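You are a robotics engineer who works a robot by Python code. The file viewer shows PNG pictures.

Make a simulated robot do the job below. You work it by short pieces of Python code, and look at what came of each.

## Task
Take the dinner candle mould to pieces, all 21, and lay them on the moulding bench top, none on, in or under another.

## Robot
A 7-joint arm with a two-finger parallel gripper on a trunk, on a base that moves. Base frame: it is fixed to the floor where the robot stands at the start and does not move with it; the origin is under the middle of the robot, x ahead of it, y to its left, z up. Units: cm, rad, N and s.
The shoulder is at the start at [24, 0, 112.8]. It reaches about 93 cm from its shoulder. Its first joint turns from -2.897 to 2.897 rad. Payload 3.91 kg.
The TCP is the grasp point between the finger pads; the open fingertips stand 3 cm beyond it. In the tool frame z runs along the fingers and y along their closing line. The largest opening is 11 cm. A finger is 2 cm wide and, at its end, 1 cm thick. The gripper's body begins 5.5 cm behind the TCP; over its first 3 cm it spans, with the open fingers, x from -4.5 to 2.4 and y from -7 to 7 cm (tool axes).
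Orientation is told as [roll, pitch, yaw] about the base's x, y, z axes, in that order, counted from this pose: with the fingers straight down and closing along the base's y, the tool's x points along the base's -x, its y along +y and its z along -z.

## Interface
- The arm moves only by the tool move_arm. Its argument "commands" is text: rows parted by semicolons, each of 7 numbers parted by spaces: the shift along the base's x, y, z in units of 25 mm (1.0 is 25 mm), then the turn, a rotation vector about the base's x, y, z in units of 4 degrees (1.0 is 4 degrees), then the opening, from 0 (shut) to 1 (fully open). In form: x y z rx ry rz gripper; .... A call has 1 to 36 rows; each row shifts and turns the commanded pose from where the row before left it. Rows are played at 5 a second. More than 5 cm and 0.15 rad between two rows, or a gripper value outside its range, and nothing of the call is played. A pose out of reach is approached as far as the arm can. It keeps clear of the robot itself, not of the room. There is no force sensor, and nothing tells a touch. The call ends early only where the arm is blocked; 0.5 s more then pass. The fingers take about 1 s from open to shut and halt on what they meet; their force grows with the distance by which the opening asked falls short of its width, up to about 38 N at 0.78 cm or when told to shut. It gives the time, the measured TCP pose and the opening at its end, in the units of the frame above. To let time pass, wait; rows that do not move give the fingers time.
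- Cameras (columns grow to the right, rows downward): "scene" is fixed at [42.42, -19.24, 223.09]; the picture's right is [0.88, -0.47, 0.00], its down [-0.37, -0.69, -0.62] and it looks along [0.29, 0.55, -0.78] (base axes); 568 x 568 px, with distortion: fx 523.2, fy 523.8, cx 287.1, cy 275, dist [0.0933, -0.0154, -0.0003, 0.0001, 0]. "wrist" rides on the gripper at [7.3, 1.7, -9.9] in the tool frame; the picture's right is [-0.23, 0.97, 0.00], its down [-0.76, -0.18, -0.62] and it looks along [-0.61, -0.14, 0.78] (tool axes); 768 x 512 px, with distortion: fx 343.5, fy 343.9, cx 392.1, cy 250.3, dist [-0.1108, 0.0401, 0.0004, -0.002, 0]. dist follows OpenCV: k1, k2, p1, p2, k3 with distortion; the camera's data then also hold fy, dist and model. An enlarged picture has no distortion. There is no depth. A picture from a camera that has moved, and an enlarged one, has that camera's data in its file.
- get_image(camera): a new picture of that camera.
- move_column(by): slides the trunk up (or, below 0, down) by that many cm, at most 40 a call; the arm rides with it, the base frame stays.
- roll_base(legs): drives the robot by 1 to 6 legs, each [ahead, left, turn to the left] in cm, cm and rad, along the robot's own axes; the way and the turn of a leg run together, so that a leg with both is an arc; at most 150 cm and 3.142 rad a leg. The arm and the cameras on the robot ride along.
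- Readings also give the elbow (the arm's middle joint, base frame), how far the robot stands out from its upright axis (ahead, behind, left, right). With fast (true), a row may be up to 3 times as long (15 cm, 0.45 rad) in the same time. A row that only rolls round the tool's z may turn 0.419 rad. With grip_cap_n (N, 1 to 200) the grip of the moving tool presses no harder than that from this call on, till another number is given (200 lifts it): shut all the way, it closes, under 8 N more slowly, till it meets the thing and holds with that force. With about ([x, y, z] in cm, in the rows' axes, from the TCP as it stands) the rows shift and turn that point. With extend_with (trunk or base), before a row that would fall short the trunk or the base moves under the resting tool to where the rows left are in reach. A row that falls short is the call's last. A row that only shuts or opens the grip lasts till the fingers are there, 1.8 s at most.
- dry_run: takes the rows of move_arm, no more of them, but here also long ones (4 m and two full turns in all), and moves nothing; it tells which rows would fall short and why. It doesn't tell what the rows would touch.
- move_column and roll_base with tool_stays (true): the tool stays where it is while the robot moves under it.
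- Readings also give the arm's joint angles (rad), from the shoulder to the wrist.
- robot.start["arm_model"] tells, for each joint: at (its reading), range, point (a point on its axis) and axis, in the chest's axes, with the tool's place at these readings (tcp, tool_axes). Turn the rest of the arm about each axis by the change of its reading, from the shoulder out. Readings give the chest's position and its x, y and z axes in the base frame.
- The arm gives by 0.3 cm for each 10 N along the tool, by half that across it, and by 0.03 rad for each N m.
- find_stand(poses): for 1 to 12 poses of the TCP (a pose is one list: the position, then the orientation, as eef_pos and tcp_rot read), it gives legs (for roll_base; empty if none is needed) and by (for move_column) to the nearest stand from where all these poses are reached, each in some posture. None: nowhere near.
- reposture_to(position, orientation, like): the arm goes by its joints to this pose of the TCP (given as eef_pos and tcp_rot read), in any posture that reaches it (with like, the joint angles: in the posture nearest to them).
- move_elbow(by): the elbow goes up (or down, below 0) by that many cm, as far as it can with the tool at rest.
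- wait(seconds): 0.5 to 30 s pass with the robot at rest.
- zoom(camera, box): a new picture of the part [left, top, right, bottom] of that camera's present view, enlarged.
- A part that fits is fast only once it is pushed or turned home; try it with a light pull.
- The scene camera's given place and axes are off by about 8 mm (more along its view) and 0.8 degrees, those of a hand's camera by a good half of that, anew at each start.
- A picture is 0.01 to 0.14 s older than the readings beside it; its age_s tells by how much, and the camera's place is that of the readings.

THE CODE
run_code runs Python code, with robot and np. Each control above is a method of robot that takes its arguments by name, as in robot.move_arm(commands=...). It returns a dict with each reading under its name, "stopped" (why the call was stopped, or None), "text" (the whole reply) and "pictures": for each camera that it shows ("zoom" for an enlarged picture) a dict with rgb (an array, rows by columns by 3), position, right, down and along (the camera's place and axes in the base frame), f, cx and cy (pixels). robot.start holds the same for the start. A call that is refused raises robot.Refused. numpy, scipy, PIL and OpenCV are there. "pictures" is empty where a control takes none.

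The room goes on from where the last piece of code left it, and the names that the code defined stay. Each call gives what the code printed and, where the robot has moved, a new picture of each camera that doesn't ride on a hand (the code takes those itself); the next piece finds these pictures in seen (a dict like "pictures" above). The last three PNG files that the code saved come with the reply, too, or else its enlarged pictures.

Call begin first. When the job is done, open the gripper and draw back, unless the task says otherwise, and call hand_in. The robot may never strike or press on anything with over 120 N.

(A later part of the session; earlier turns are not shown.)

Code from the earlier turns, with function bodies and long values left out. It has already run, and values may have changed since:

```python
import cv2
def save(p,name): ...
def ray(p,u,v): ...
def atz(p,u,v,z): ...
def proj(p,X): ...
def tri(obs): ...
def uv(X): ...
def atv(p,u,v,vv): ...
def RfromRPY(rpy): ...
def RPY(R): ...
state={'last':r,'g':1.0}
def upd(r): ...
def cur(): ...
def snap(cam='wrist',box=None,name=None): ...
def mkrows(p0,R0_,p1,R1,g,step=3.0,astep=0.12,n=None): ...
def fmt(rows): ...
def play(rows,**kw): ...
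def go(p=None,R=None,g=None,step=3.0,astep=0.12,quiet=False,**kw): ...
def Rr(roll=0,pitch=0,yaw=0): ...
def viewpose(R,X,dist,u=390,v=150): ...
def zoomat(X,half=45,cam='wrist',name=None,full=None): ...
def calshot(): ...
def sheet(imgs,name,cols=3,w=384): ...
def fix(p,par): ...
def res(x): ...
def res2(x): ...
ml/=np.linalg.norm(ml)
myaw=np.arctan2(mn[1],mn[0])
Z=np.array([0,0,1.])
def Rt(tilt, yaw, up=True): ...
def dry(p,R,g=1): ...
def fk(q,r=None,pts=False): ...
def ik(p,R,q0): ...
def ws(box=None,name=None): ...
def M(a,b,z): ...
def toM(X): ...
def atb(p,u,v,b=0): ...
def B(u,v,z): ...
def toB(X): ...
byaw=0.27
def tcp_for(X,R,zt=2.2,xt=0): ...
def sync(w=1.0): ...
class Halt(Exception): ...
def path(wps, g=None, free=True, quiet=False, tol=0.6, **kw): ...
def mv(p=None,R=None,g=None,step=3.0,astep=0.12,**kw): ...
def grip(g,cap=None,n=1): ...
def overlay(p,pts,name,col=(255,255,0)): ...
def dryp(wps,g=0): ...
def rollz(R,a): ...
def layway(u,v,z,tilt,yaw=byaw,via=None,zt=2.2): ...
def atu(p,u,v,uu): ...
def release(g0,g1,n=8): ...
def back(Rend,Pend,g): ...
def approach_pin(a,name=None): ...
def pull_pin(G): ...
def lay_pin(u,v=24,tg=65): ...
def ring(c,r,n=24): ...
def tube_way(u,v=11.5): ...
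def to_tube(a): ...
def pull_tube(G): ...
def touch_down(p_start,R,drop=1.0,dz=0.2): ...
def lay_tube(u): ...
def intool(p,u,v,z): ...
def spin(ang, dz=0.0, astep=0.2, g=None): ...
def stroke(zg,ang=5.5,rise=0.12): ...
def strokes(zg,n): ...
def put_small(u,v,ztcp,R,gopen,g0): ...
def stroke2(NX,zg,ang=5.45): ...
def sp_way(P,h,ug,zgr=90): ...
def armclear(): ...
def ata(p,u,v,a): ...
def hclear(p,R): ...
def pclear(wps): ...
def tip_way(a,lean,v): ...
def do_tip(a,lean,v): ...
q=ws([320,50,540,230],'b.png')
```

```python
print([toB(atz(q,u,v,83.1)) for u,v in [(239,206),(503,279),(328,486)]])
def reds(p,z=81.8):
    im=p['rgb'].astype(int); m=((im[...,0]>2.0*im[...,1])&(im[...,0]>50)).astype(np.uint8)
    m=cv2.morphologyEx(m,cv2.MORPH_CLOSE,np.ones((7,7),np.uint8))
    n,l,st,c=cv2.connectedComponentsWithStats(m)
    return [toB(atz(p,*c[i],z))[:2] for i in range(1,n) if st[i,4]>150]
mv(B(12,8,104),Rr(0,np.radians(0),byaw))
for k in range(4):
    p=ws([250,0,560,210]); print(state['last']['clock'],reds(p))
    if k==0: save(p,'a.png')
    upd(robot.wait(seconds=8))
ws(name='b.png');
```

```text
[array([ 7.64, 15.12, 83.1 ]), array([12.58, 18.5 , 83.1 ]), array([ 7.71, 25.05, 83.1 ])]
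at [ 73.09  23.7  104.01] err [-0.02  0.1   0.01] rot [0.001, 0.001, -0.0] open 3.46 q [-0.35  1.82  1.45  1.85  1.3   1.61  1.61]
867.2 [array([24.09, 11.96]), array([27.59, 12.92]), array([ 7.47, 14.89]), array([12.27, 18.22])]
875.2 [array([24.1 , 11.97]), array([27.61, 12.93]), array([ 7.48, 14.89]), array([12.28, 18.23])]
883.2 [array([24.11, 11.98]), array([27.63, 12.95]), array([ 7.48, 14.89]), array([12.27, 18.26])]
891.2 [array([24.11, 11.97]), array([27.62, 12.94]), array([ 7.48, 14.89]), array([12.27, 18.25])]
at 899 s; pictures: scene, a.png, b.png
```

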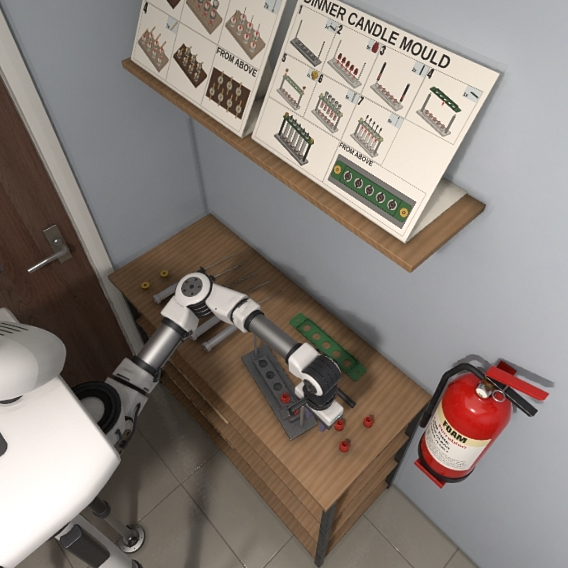

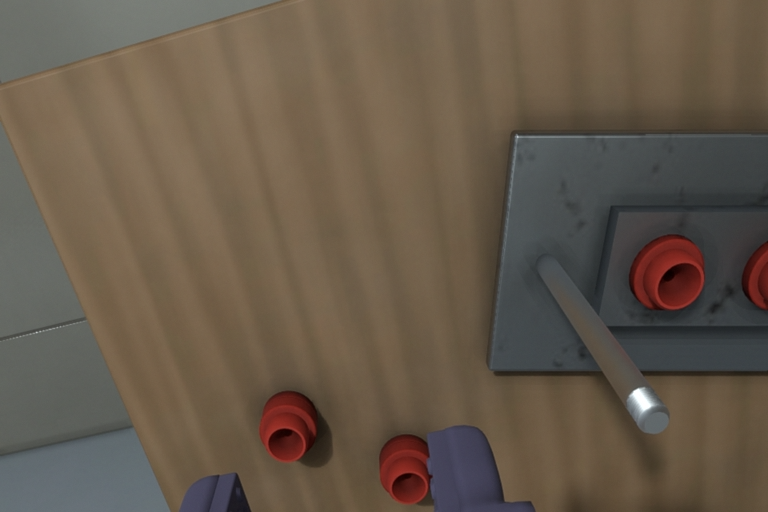

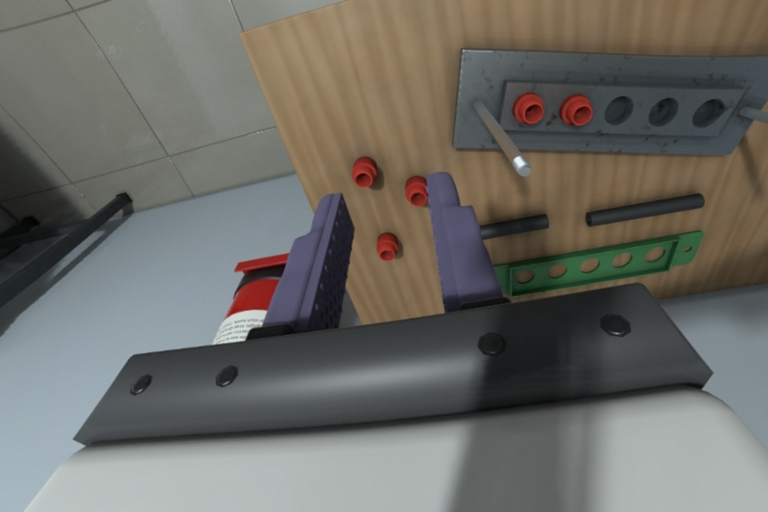

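```python
def tip_way(a,lean,uv_):
    u,v=uv_
    th=np.radians(lean); R=Rt(th,myaw+np.pi/2,up=False); xt=0.35*np.sign(lean)
    zc=83.38+0.65*abs(np.sin(th))
    G=tcp_for(M(a,0,zc),R,3.0,xt)
    Rl=Rt(th,byaw+(0 if lean>0 else np.pi),up=False)
    P=tcp_for(B(u,v,zc-1.25),Rl,3.0,xt)
    ac=np.clip(a,-3,3)
    up=G+(ac-a)*ml
    appr=[(np.array([*state['cp'][:2],104]),None,2.5),(np.array([*up[:2],104]),R),(up+5*Z,R,2),(G+3*Z,R,1.2),(G,R,0.7)]
    out=[(G+0.5*Z,R,0.15),(G+4*Z,R,0.5),(up+7*Z,R,1.5),(np.array([*up[:2],104]),R,2),(np.array([*P[:2],104]),Rl),(P+2.5*Z,Rl,2)]
    return appr,out,P,Rl
sheet(do_tip(-4.42,-20,(11,33)),'a.png',2,600)
```

```text
clear 2.664413237440436
21 every row is in reach
at [73.19 40.98 89.69] err [0.04 0.01 0.15] rot [-0.003, -0.0, -0.0] open 3.67 q [-0.91  1.56  1.67  1.98  1.38  1.22  0.77]
at [73.09 40.83 86.48] err [-0.06 -0.14 -0.06] rot [-0.003, -0.0, -0.0] open 3.67 q [-0.91  1.52  1.73  1.97  1.43  1.19  0.78]
arm axis to post tops [19.43 12.91] elbow [ 65.42  -5.72 110.69] wrist [ 35.72  14.33 105.79]
grip 1.89 [73.1, 40.83, 86.47] None
at [73.22 41.   90.39] err [ 0.07  0.03 -0.15] rot [-0.003, -0.0, -0.0] open 1.89 q [-0.91  1.57  1.66  1.98  1.36  1.23  0.77]
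at [96.85 29.24 87.58] err [ 0.05  0.12 -0.21] rot [-0.002, 0.004, 0.001] open 1.89 q [-0.11  1.71  1.94  1.22  1.64  1.13 -1.18]
arm axis to post tops [16.38 22.87] elbow [ 39.62   5.34 116.26] wrist [ 11.06  25.42 106.8 ]
touch: cmd 84.99 zs [np.float64(85.82), np.float64(85.64), np.float64(85.41), np.float64(85.23), np.float64(85.23)]
released 3.47 922.9
at [96.81 29.07 91.28] err [ 0.01 -0.05  0.13] rot [0.0, -0.007, 0.001] open 3.47 q [-0.12  1.76  1.9   1.24  1.62  1.17 -1.17]
at 924 s; pictures: scene, a.png
```

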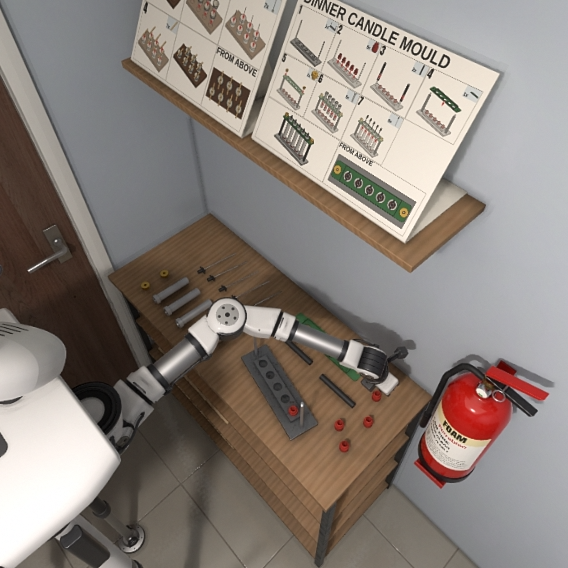

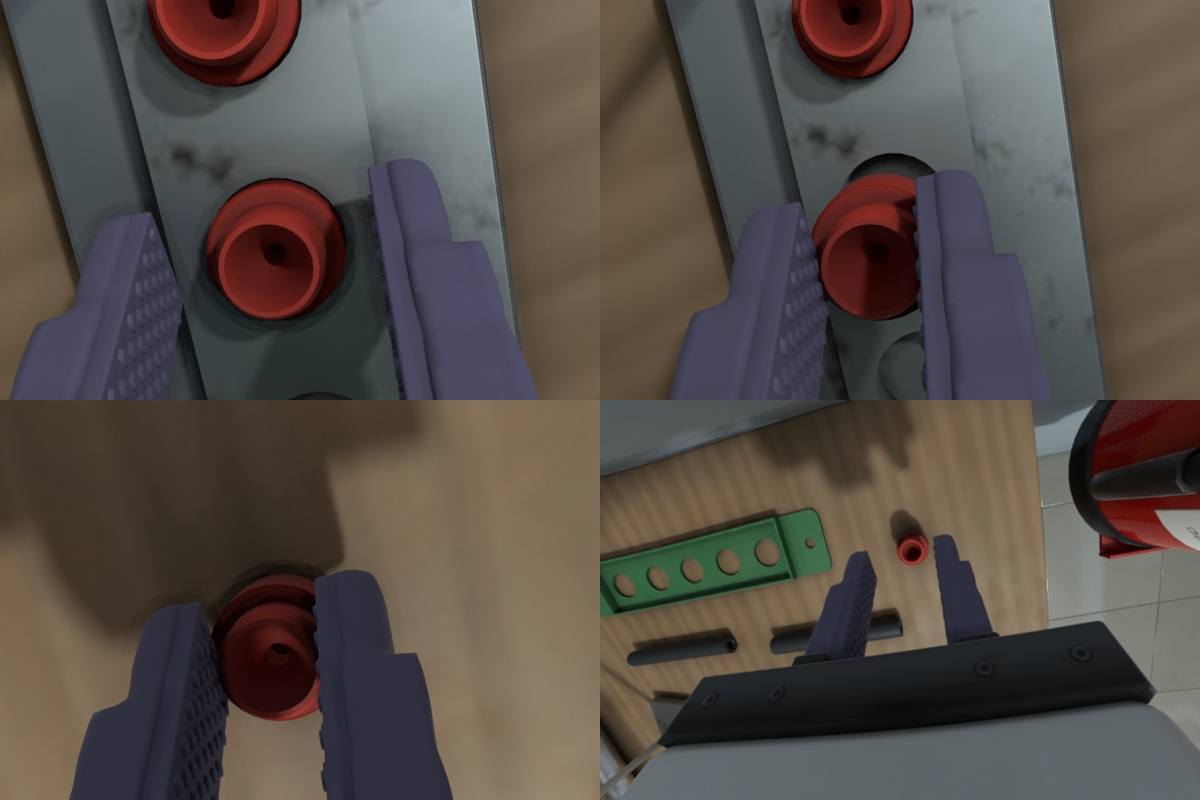

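```python
sheet(do_tip(-8.83,-30,(9,8)),'a.png',2,600)
```

```text
clear 0.8321115413079031
Traceback (most recent call last):
  File "code86", line 1, in <module>
    sheet(do_tip(-8.83,-30,(9,8)),'a.png',2,600)
          ~~~~~~^^^^^^^^^^^^^^^^^
  File "code81", line 4, in do_tip
    if c.min()<1.2 or not dryp(ap+o+[(P,Rl)]): raise Halt('plan')
                                               ^^^^^^^^^^^^^^^^^^
Halt: plan
at 924 s; pictures: none, as the robot has not moved
```

```python
def tip_way(a,lean,uv_):
    u,v=uv_
    th=np.radians(lean); R=Rt(th,myaw+np.pi/2,up=False); xt=0.35*np.sign(lean)
    zc=83.38+0.65*abs(np.sin(th))
    G=tcp_for(M(a,0,zc),R,3.0,xt)
    Rl=Rt(th,byaw+(0 if lean>0 else np.pi),up=False)
    P=tcp_for(B(u,v,zc-1.25),Rl,3.0,xt)
    up=G+(AC-a)*ml
    appr=[(np.array([*state['cp'][:2],104]),None,2.5),(np.array([*up[:2],104]),R),(up+5*Z,R,2),(G+3*Z,R,1.2),(G,R,0.7)]
    out=[(G+0.5*Z,R,0.15),(G+4*Z,R,0.5),(up+7*Z,R,1.5),(np.array([*up[:2],104]),R,2),(np.array([*P[:2],104]),Rl),(P+2.5*Z,Rl,2)]
    return appr,out,P,Rl
for AC in (-5,-6.5,-7.5):
    ap,o,P,Rl=tip_way(-8.83,-30,(9,8)); print(AC,pclear(ap+o+[(P,Rl)]))
AC=-6.5
sheet(do_tip(-8.83,-30,(9,8)),'a.png',2,600)
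```

```text
-5 [10.12  6.38  2.56  2.56  1.64  1.64  2.07  2.63  3.56  4.4   5.24  5.24]
-6.5 [10.12  5.76  3.86  2.63  1.64  1.64  2.07  2.63  4.86  4.4   5.24  5.24]
-7.5 [10.12  5.41  3.96  2.63  1.64  1.64  2.07  2.63  3.96  4.4   5.24  5.24]
clear 1.6372176604703221
23 every row is in reach
at [73.41 37.04 89.42] err [ 0.08 -0.02 -0.06] rot [0.003, 0.0, 0.004] open 3.67 q [-0.91  1.42  1.62  1.98  1.37  1.2   0.78]
at [73.28 36.91 86.54] err [-0.05 -0.15  0.06] rot [0.001, -0.001, 0.004] open 3.67 q [-0.91  1.39  1.67  1.97  1.41  1.16  0.8 ]
arm axis to post tops [17.8  11.71] elbow [ 64.78  -6.03 105.8 ] wrist [ 34.77  14.09 104.23]
grip 1.88 [73.29, 36.91, 86.55] None
at [73.42 37.02 90.55] err [ 0.09 -0.04  0.07] rot [0.001, -0.001, 0.004] open 1.87 q [-0.9   1.44  1.6   1.99  1.35  1.21  0.77]
at [72.65 20.35 87.7 ] err [-0.11 -0.04 -0.03] rot [0.002, -0.006, -0.0] open 1.87 q [-0.17  1.73  1.87  2.12  2.09  1.46 -2.05]
arm axis to post tops [17.45 24.45] elbow [ 41.95   5.07 117.23] wrist [  8.92  -3.6  105.31]
touch: cmd 84.93 zs [np.float64(85.7), np.float64(85.42), np.float64(85.4), np.float64(85.25), np.float64(85.24)]
released 3.48 950.0
at [72.71 20.31 91.15] err [-0.05 -0.08 -0.01] rot [0.001, -0.001, 0.003] open 3.48 q [-0.2   1.77  1.79  2.13  2.01  1.48 -2.  ]
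at 951 s; pictures: scene, a.png
```

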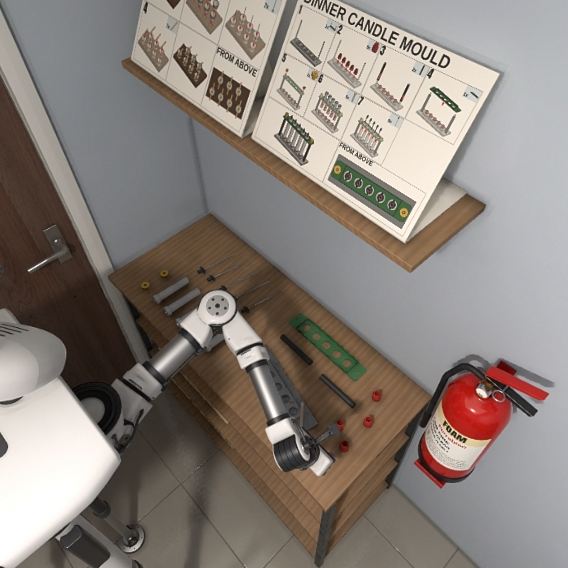

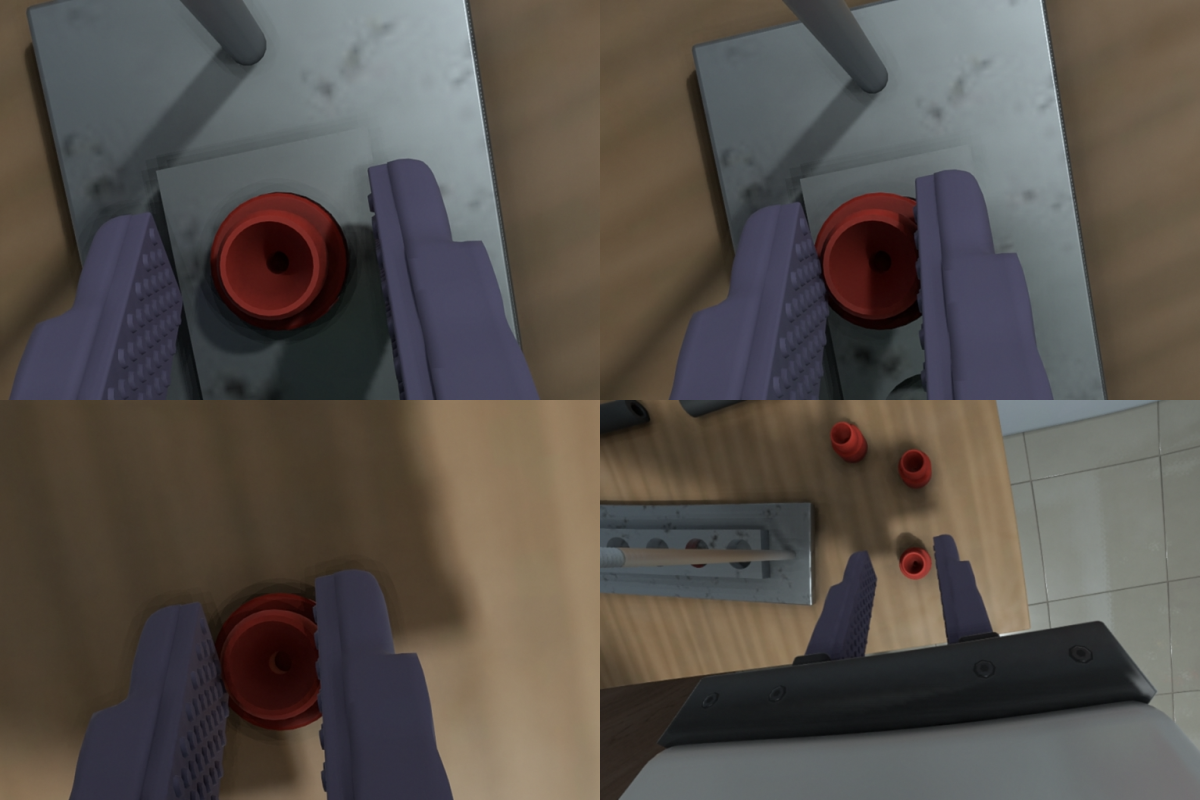

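```python
mv(state['cp']+20*Z,step=2)
path([(B(25,2,116),Rr(0,0,byaw+np.pi/2+0.3)),(B(28,6,118),Rr(0,0,byaw+0.23))],g=1.0,tol=1)
ws(name='a.png')
w=[(B(8,-18,118),Rr(0,0,byaw))]
if dryp(w): path(w,tol=1)
f1=snap('scene',[120,235,290,405],'b.png'); f2=snap('scene',[230,300,410,480],'c.png')
```

```text
at [ 72.84  20.34 111.23] err [ 0.1  -0.03  0.07] rot [0.001, -0.001, 0.002] open 3.48 q [-0.27  1.95  1.35  2.03  1.64  1.7  -1.77]
at [ 66.96  38.55 117.87] err [ 0.05  0.06 -0.13] rot [-0.001, 0.003, -0.002] open 10.96 q [-0.76  1.88  1.07  1.95  1.06  1.89  1.56]
3 every row is in reach
at [ 49.1   12.7  117.88] err [-0.02 -0.11 -0.12] rot [0.006, -0.0, -0.002] open 10.96 q [-0.05  2.04  1.06  2.08  0.91  1.74  0.93]
at 962 s; pictures: scene, a.png, b.png, c.png
```

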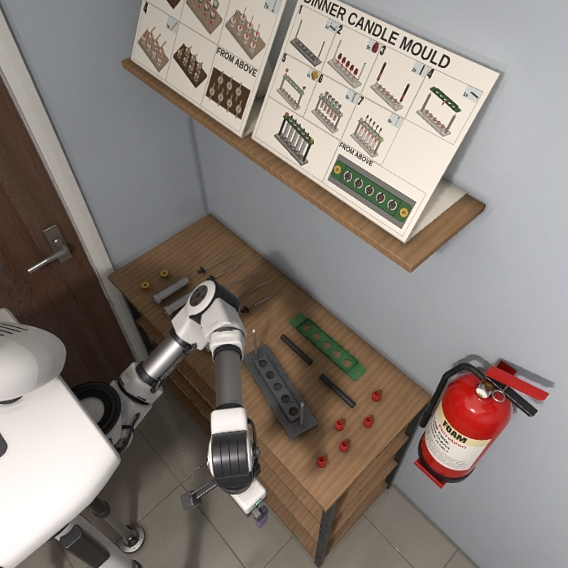

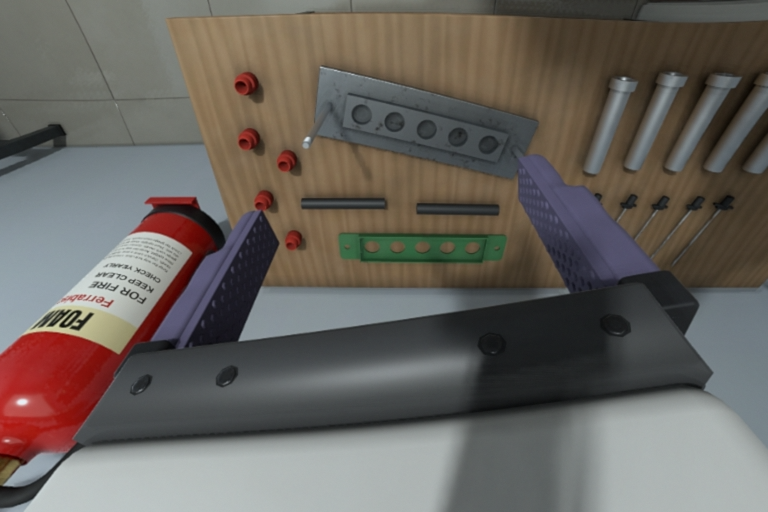

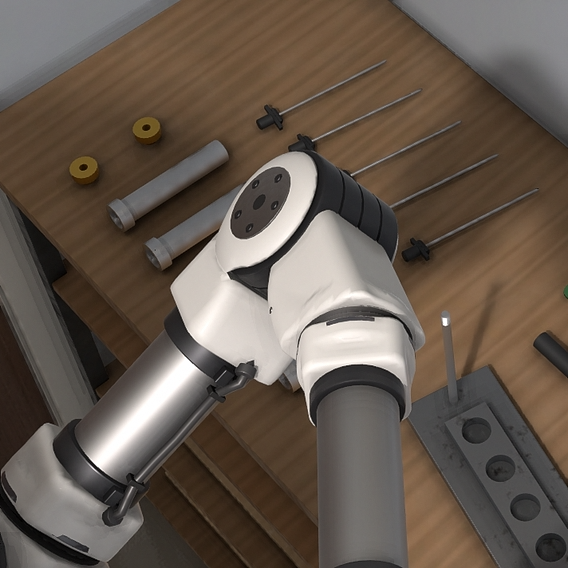

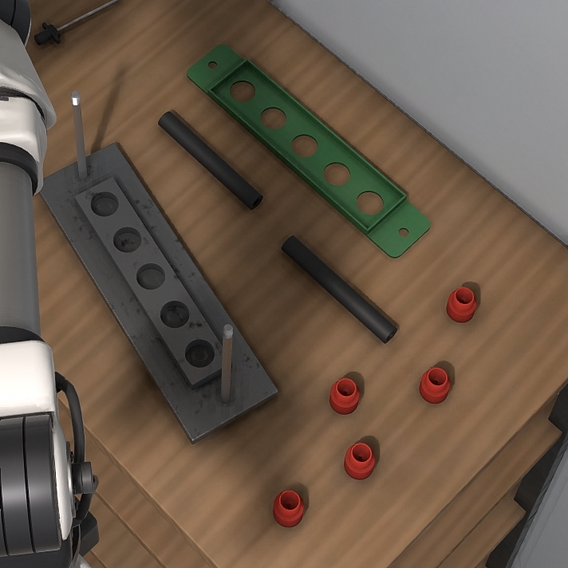

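```python
r=upd(robot.roll_base(legs=[[-6,-20,0]])); print(r['stopped'],r['eef_pos'],r['opening'])
f1=snap('scene',[120,200,420,500]); robot.wait(seconds=20); f2=snap('scene',[120,200,420,500],'a.png')
d=np.abs(cv2.GaussianBlur(f1['rgb'],(0,0),1.5).astype(int)-cv2.GaussianBlur(f2['rgb'],(0,0),1.5).astype(int)).max(2); print(d.max(),(d>20).sum())
snap('scene',[125,225,290,390],'b.png');
```

```text
None [48.59, -8.25, 118.06] 10.96
23 14
at 985 s; pictures: scene, a.png, b.png
```

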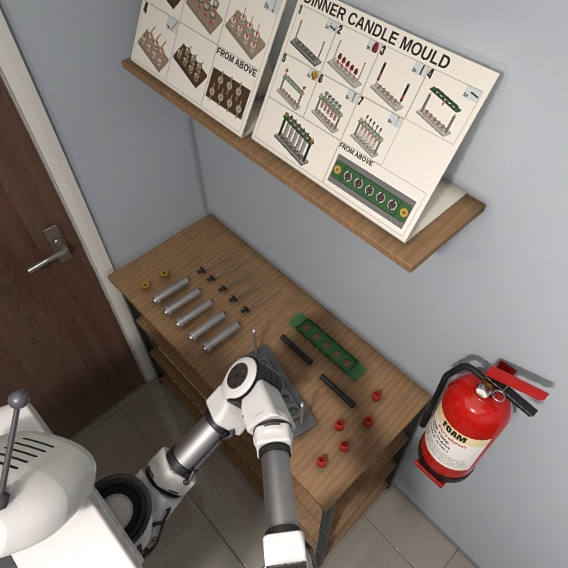

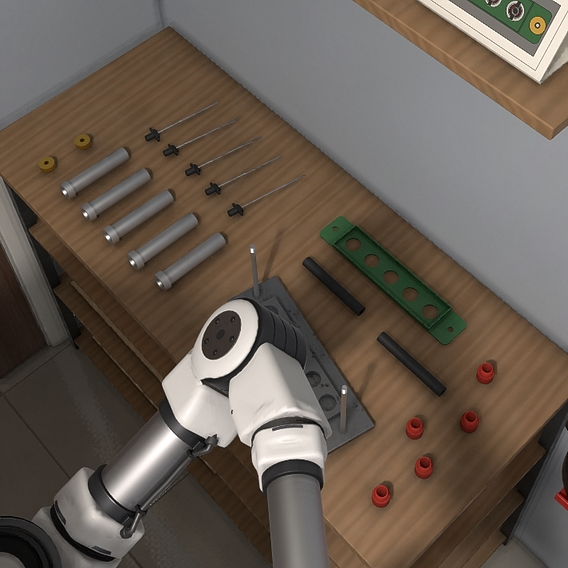

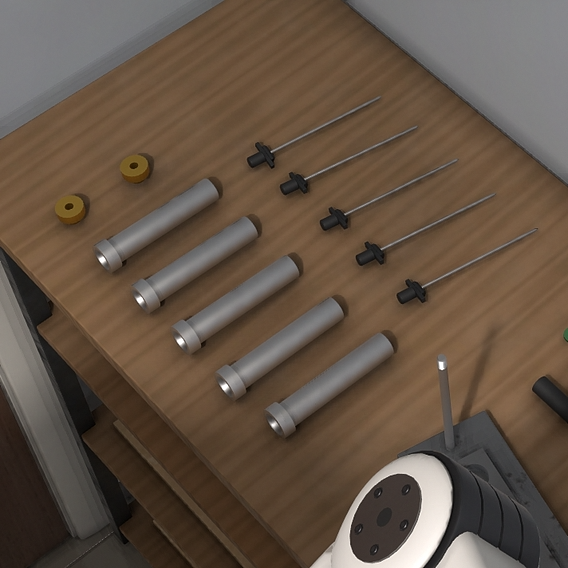

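Request:
hand_in()

```text
Handed in.
```

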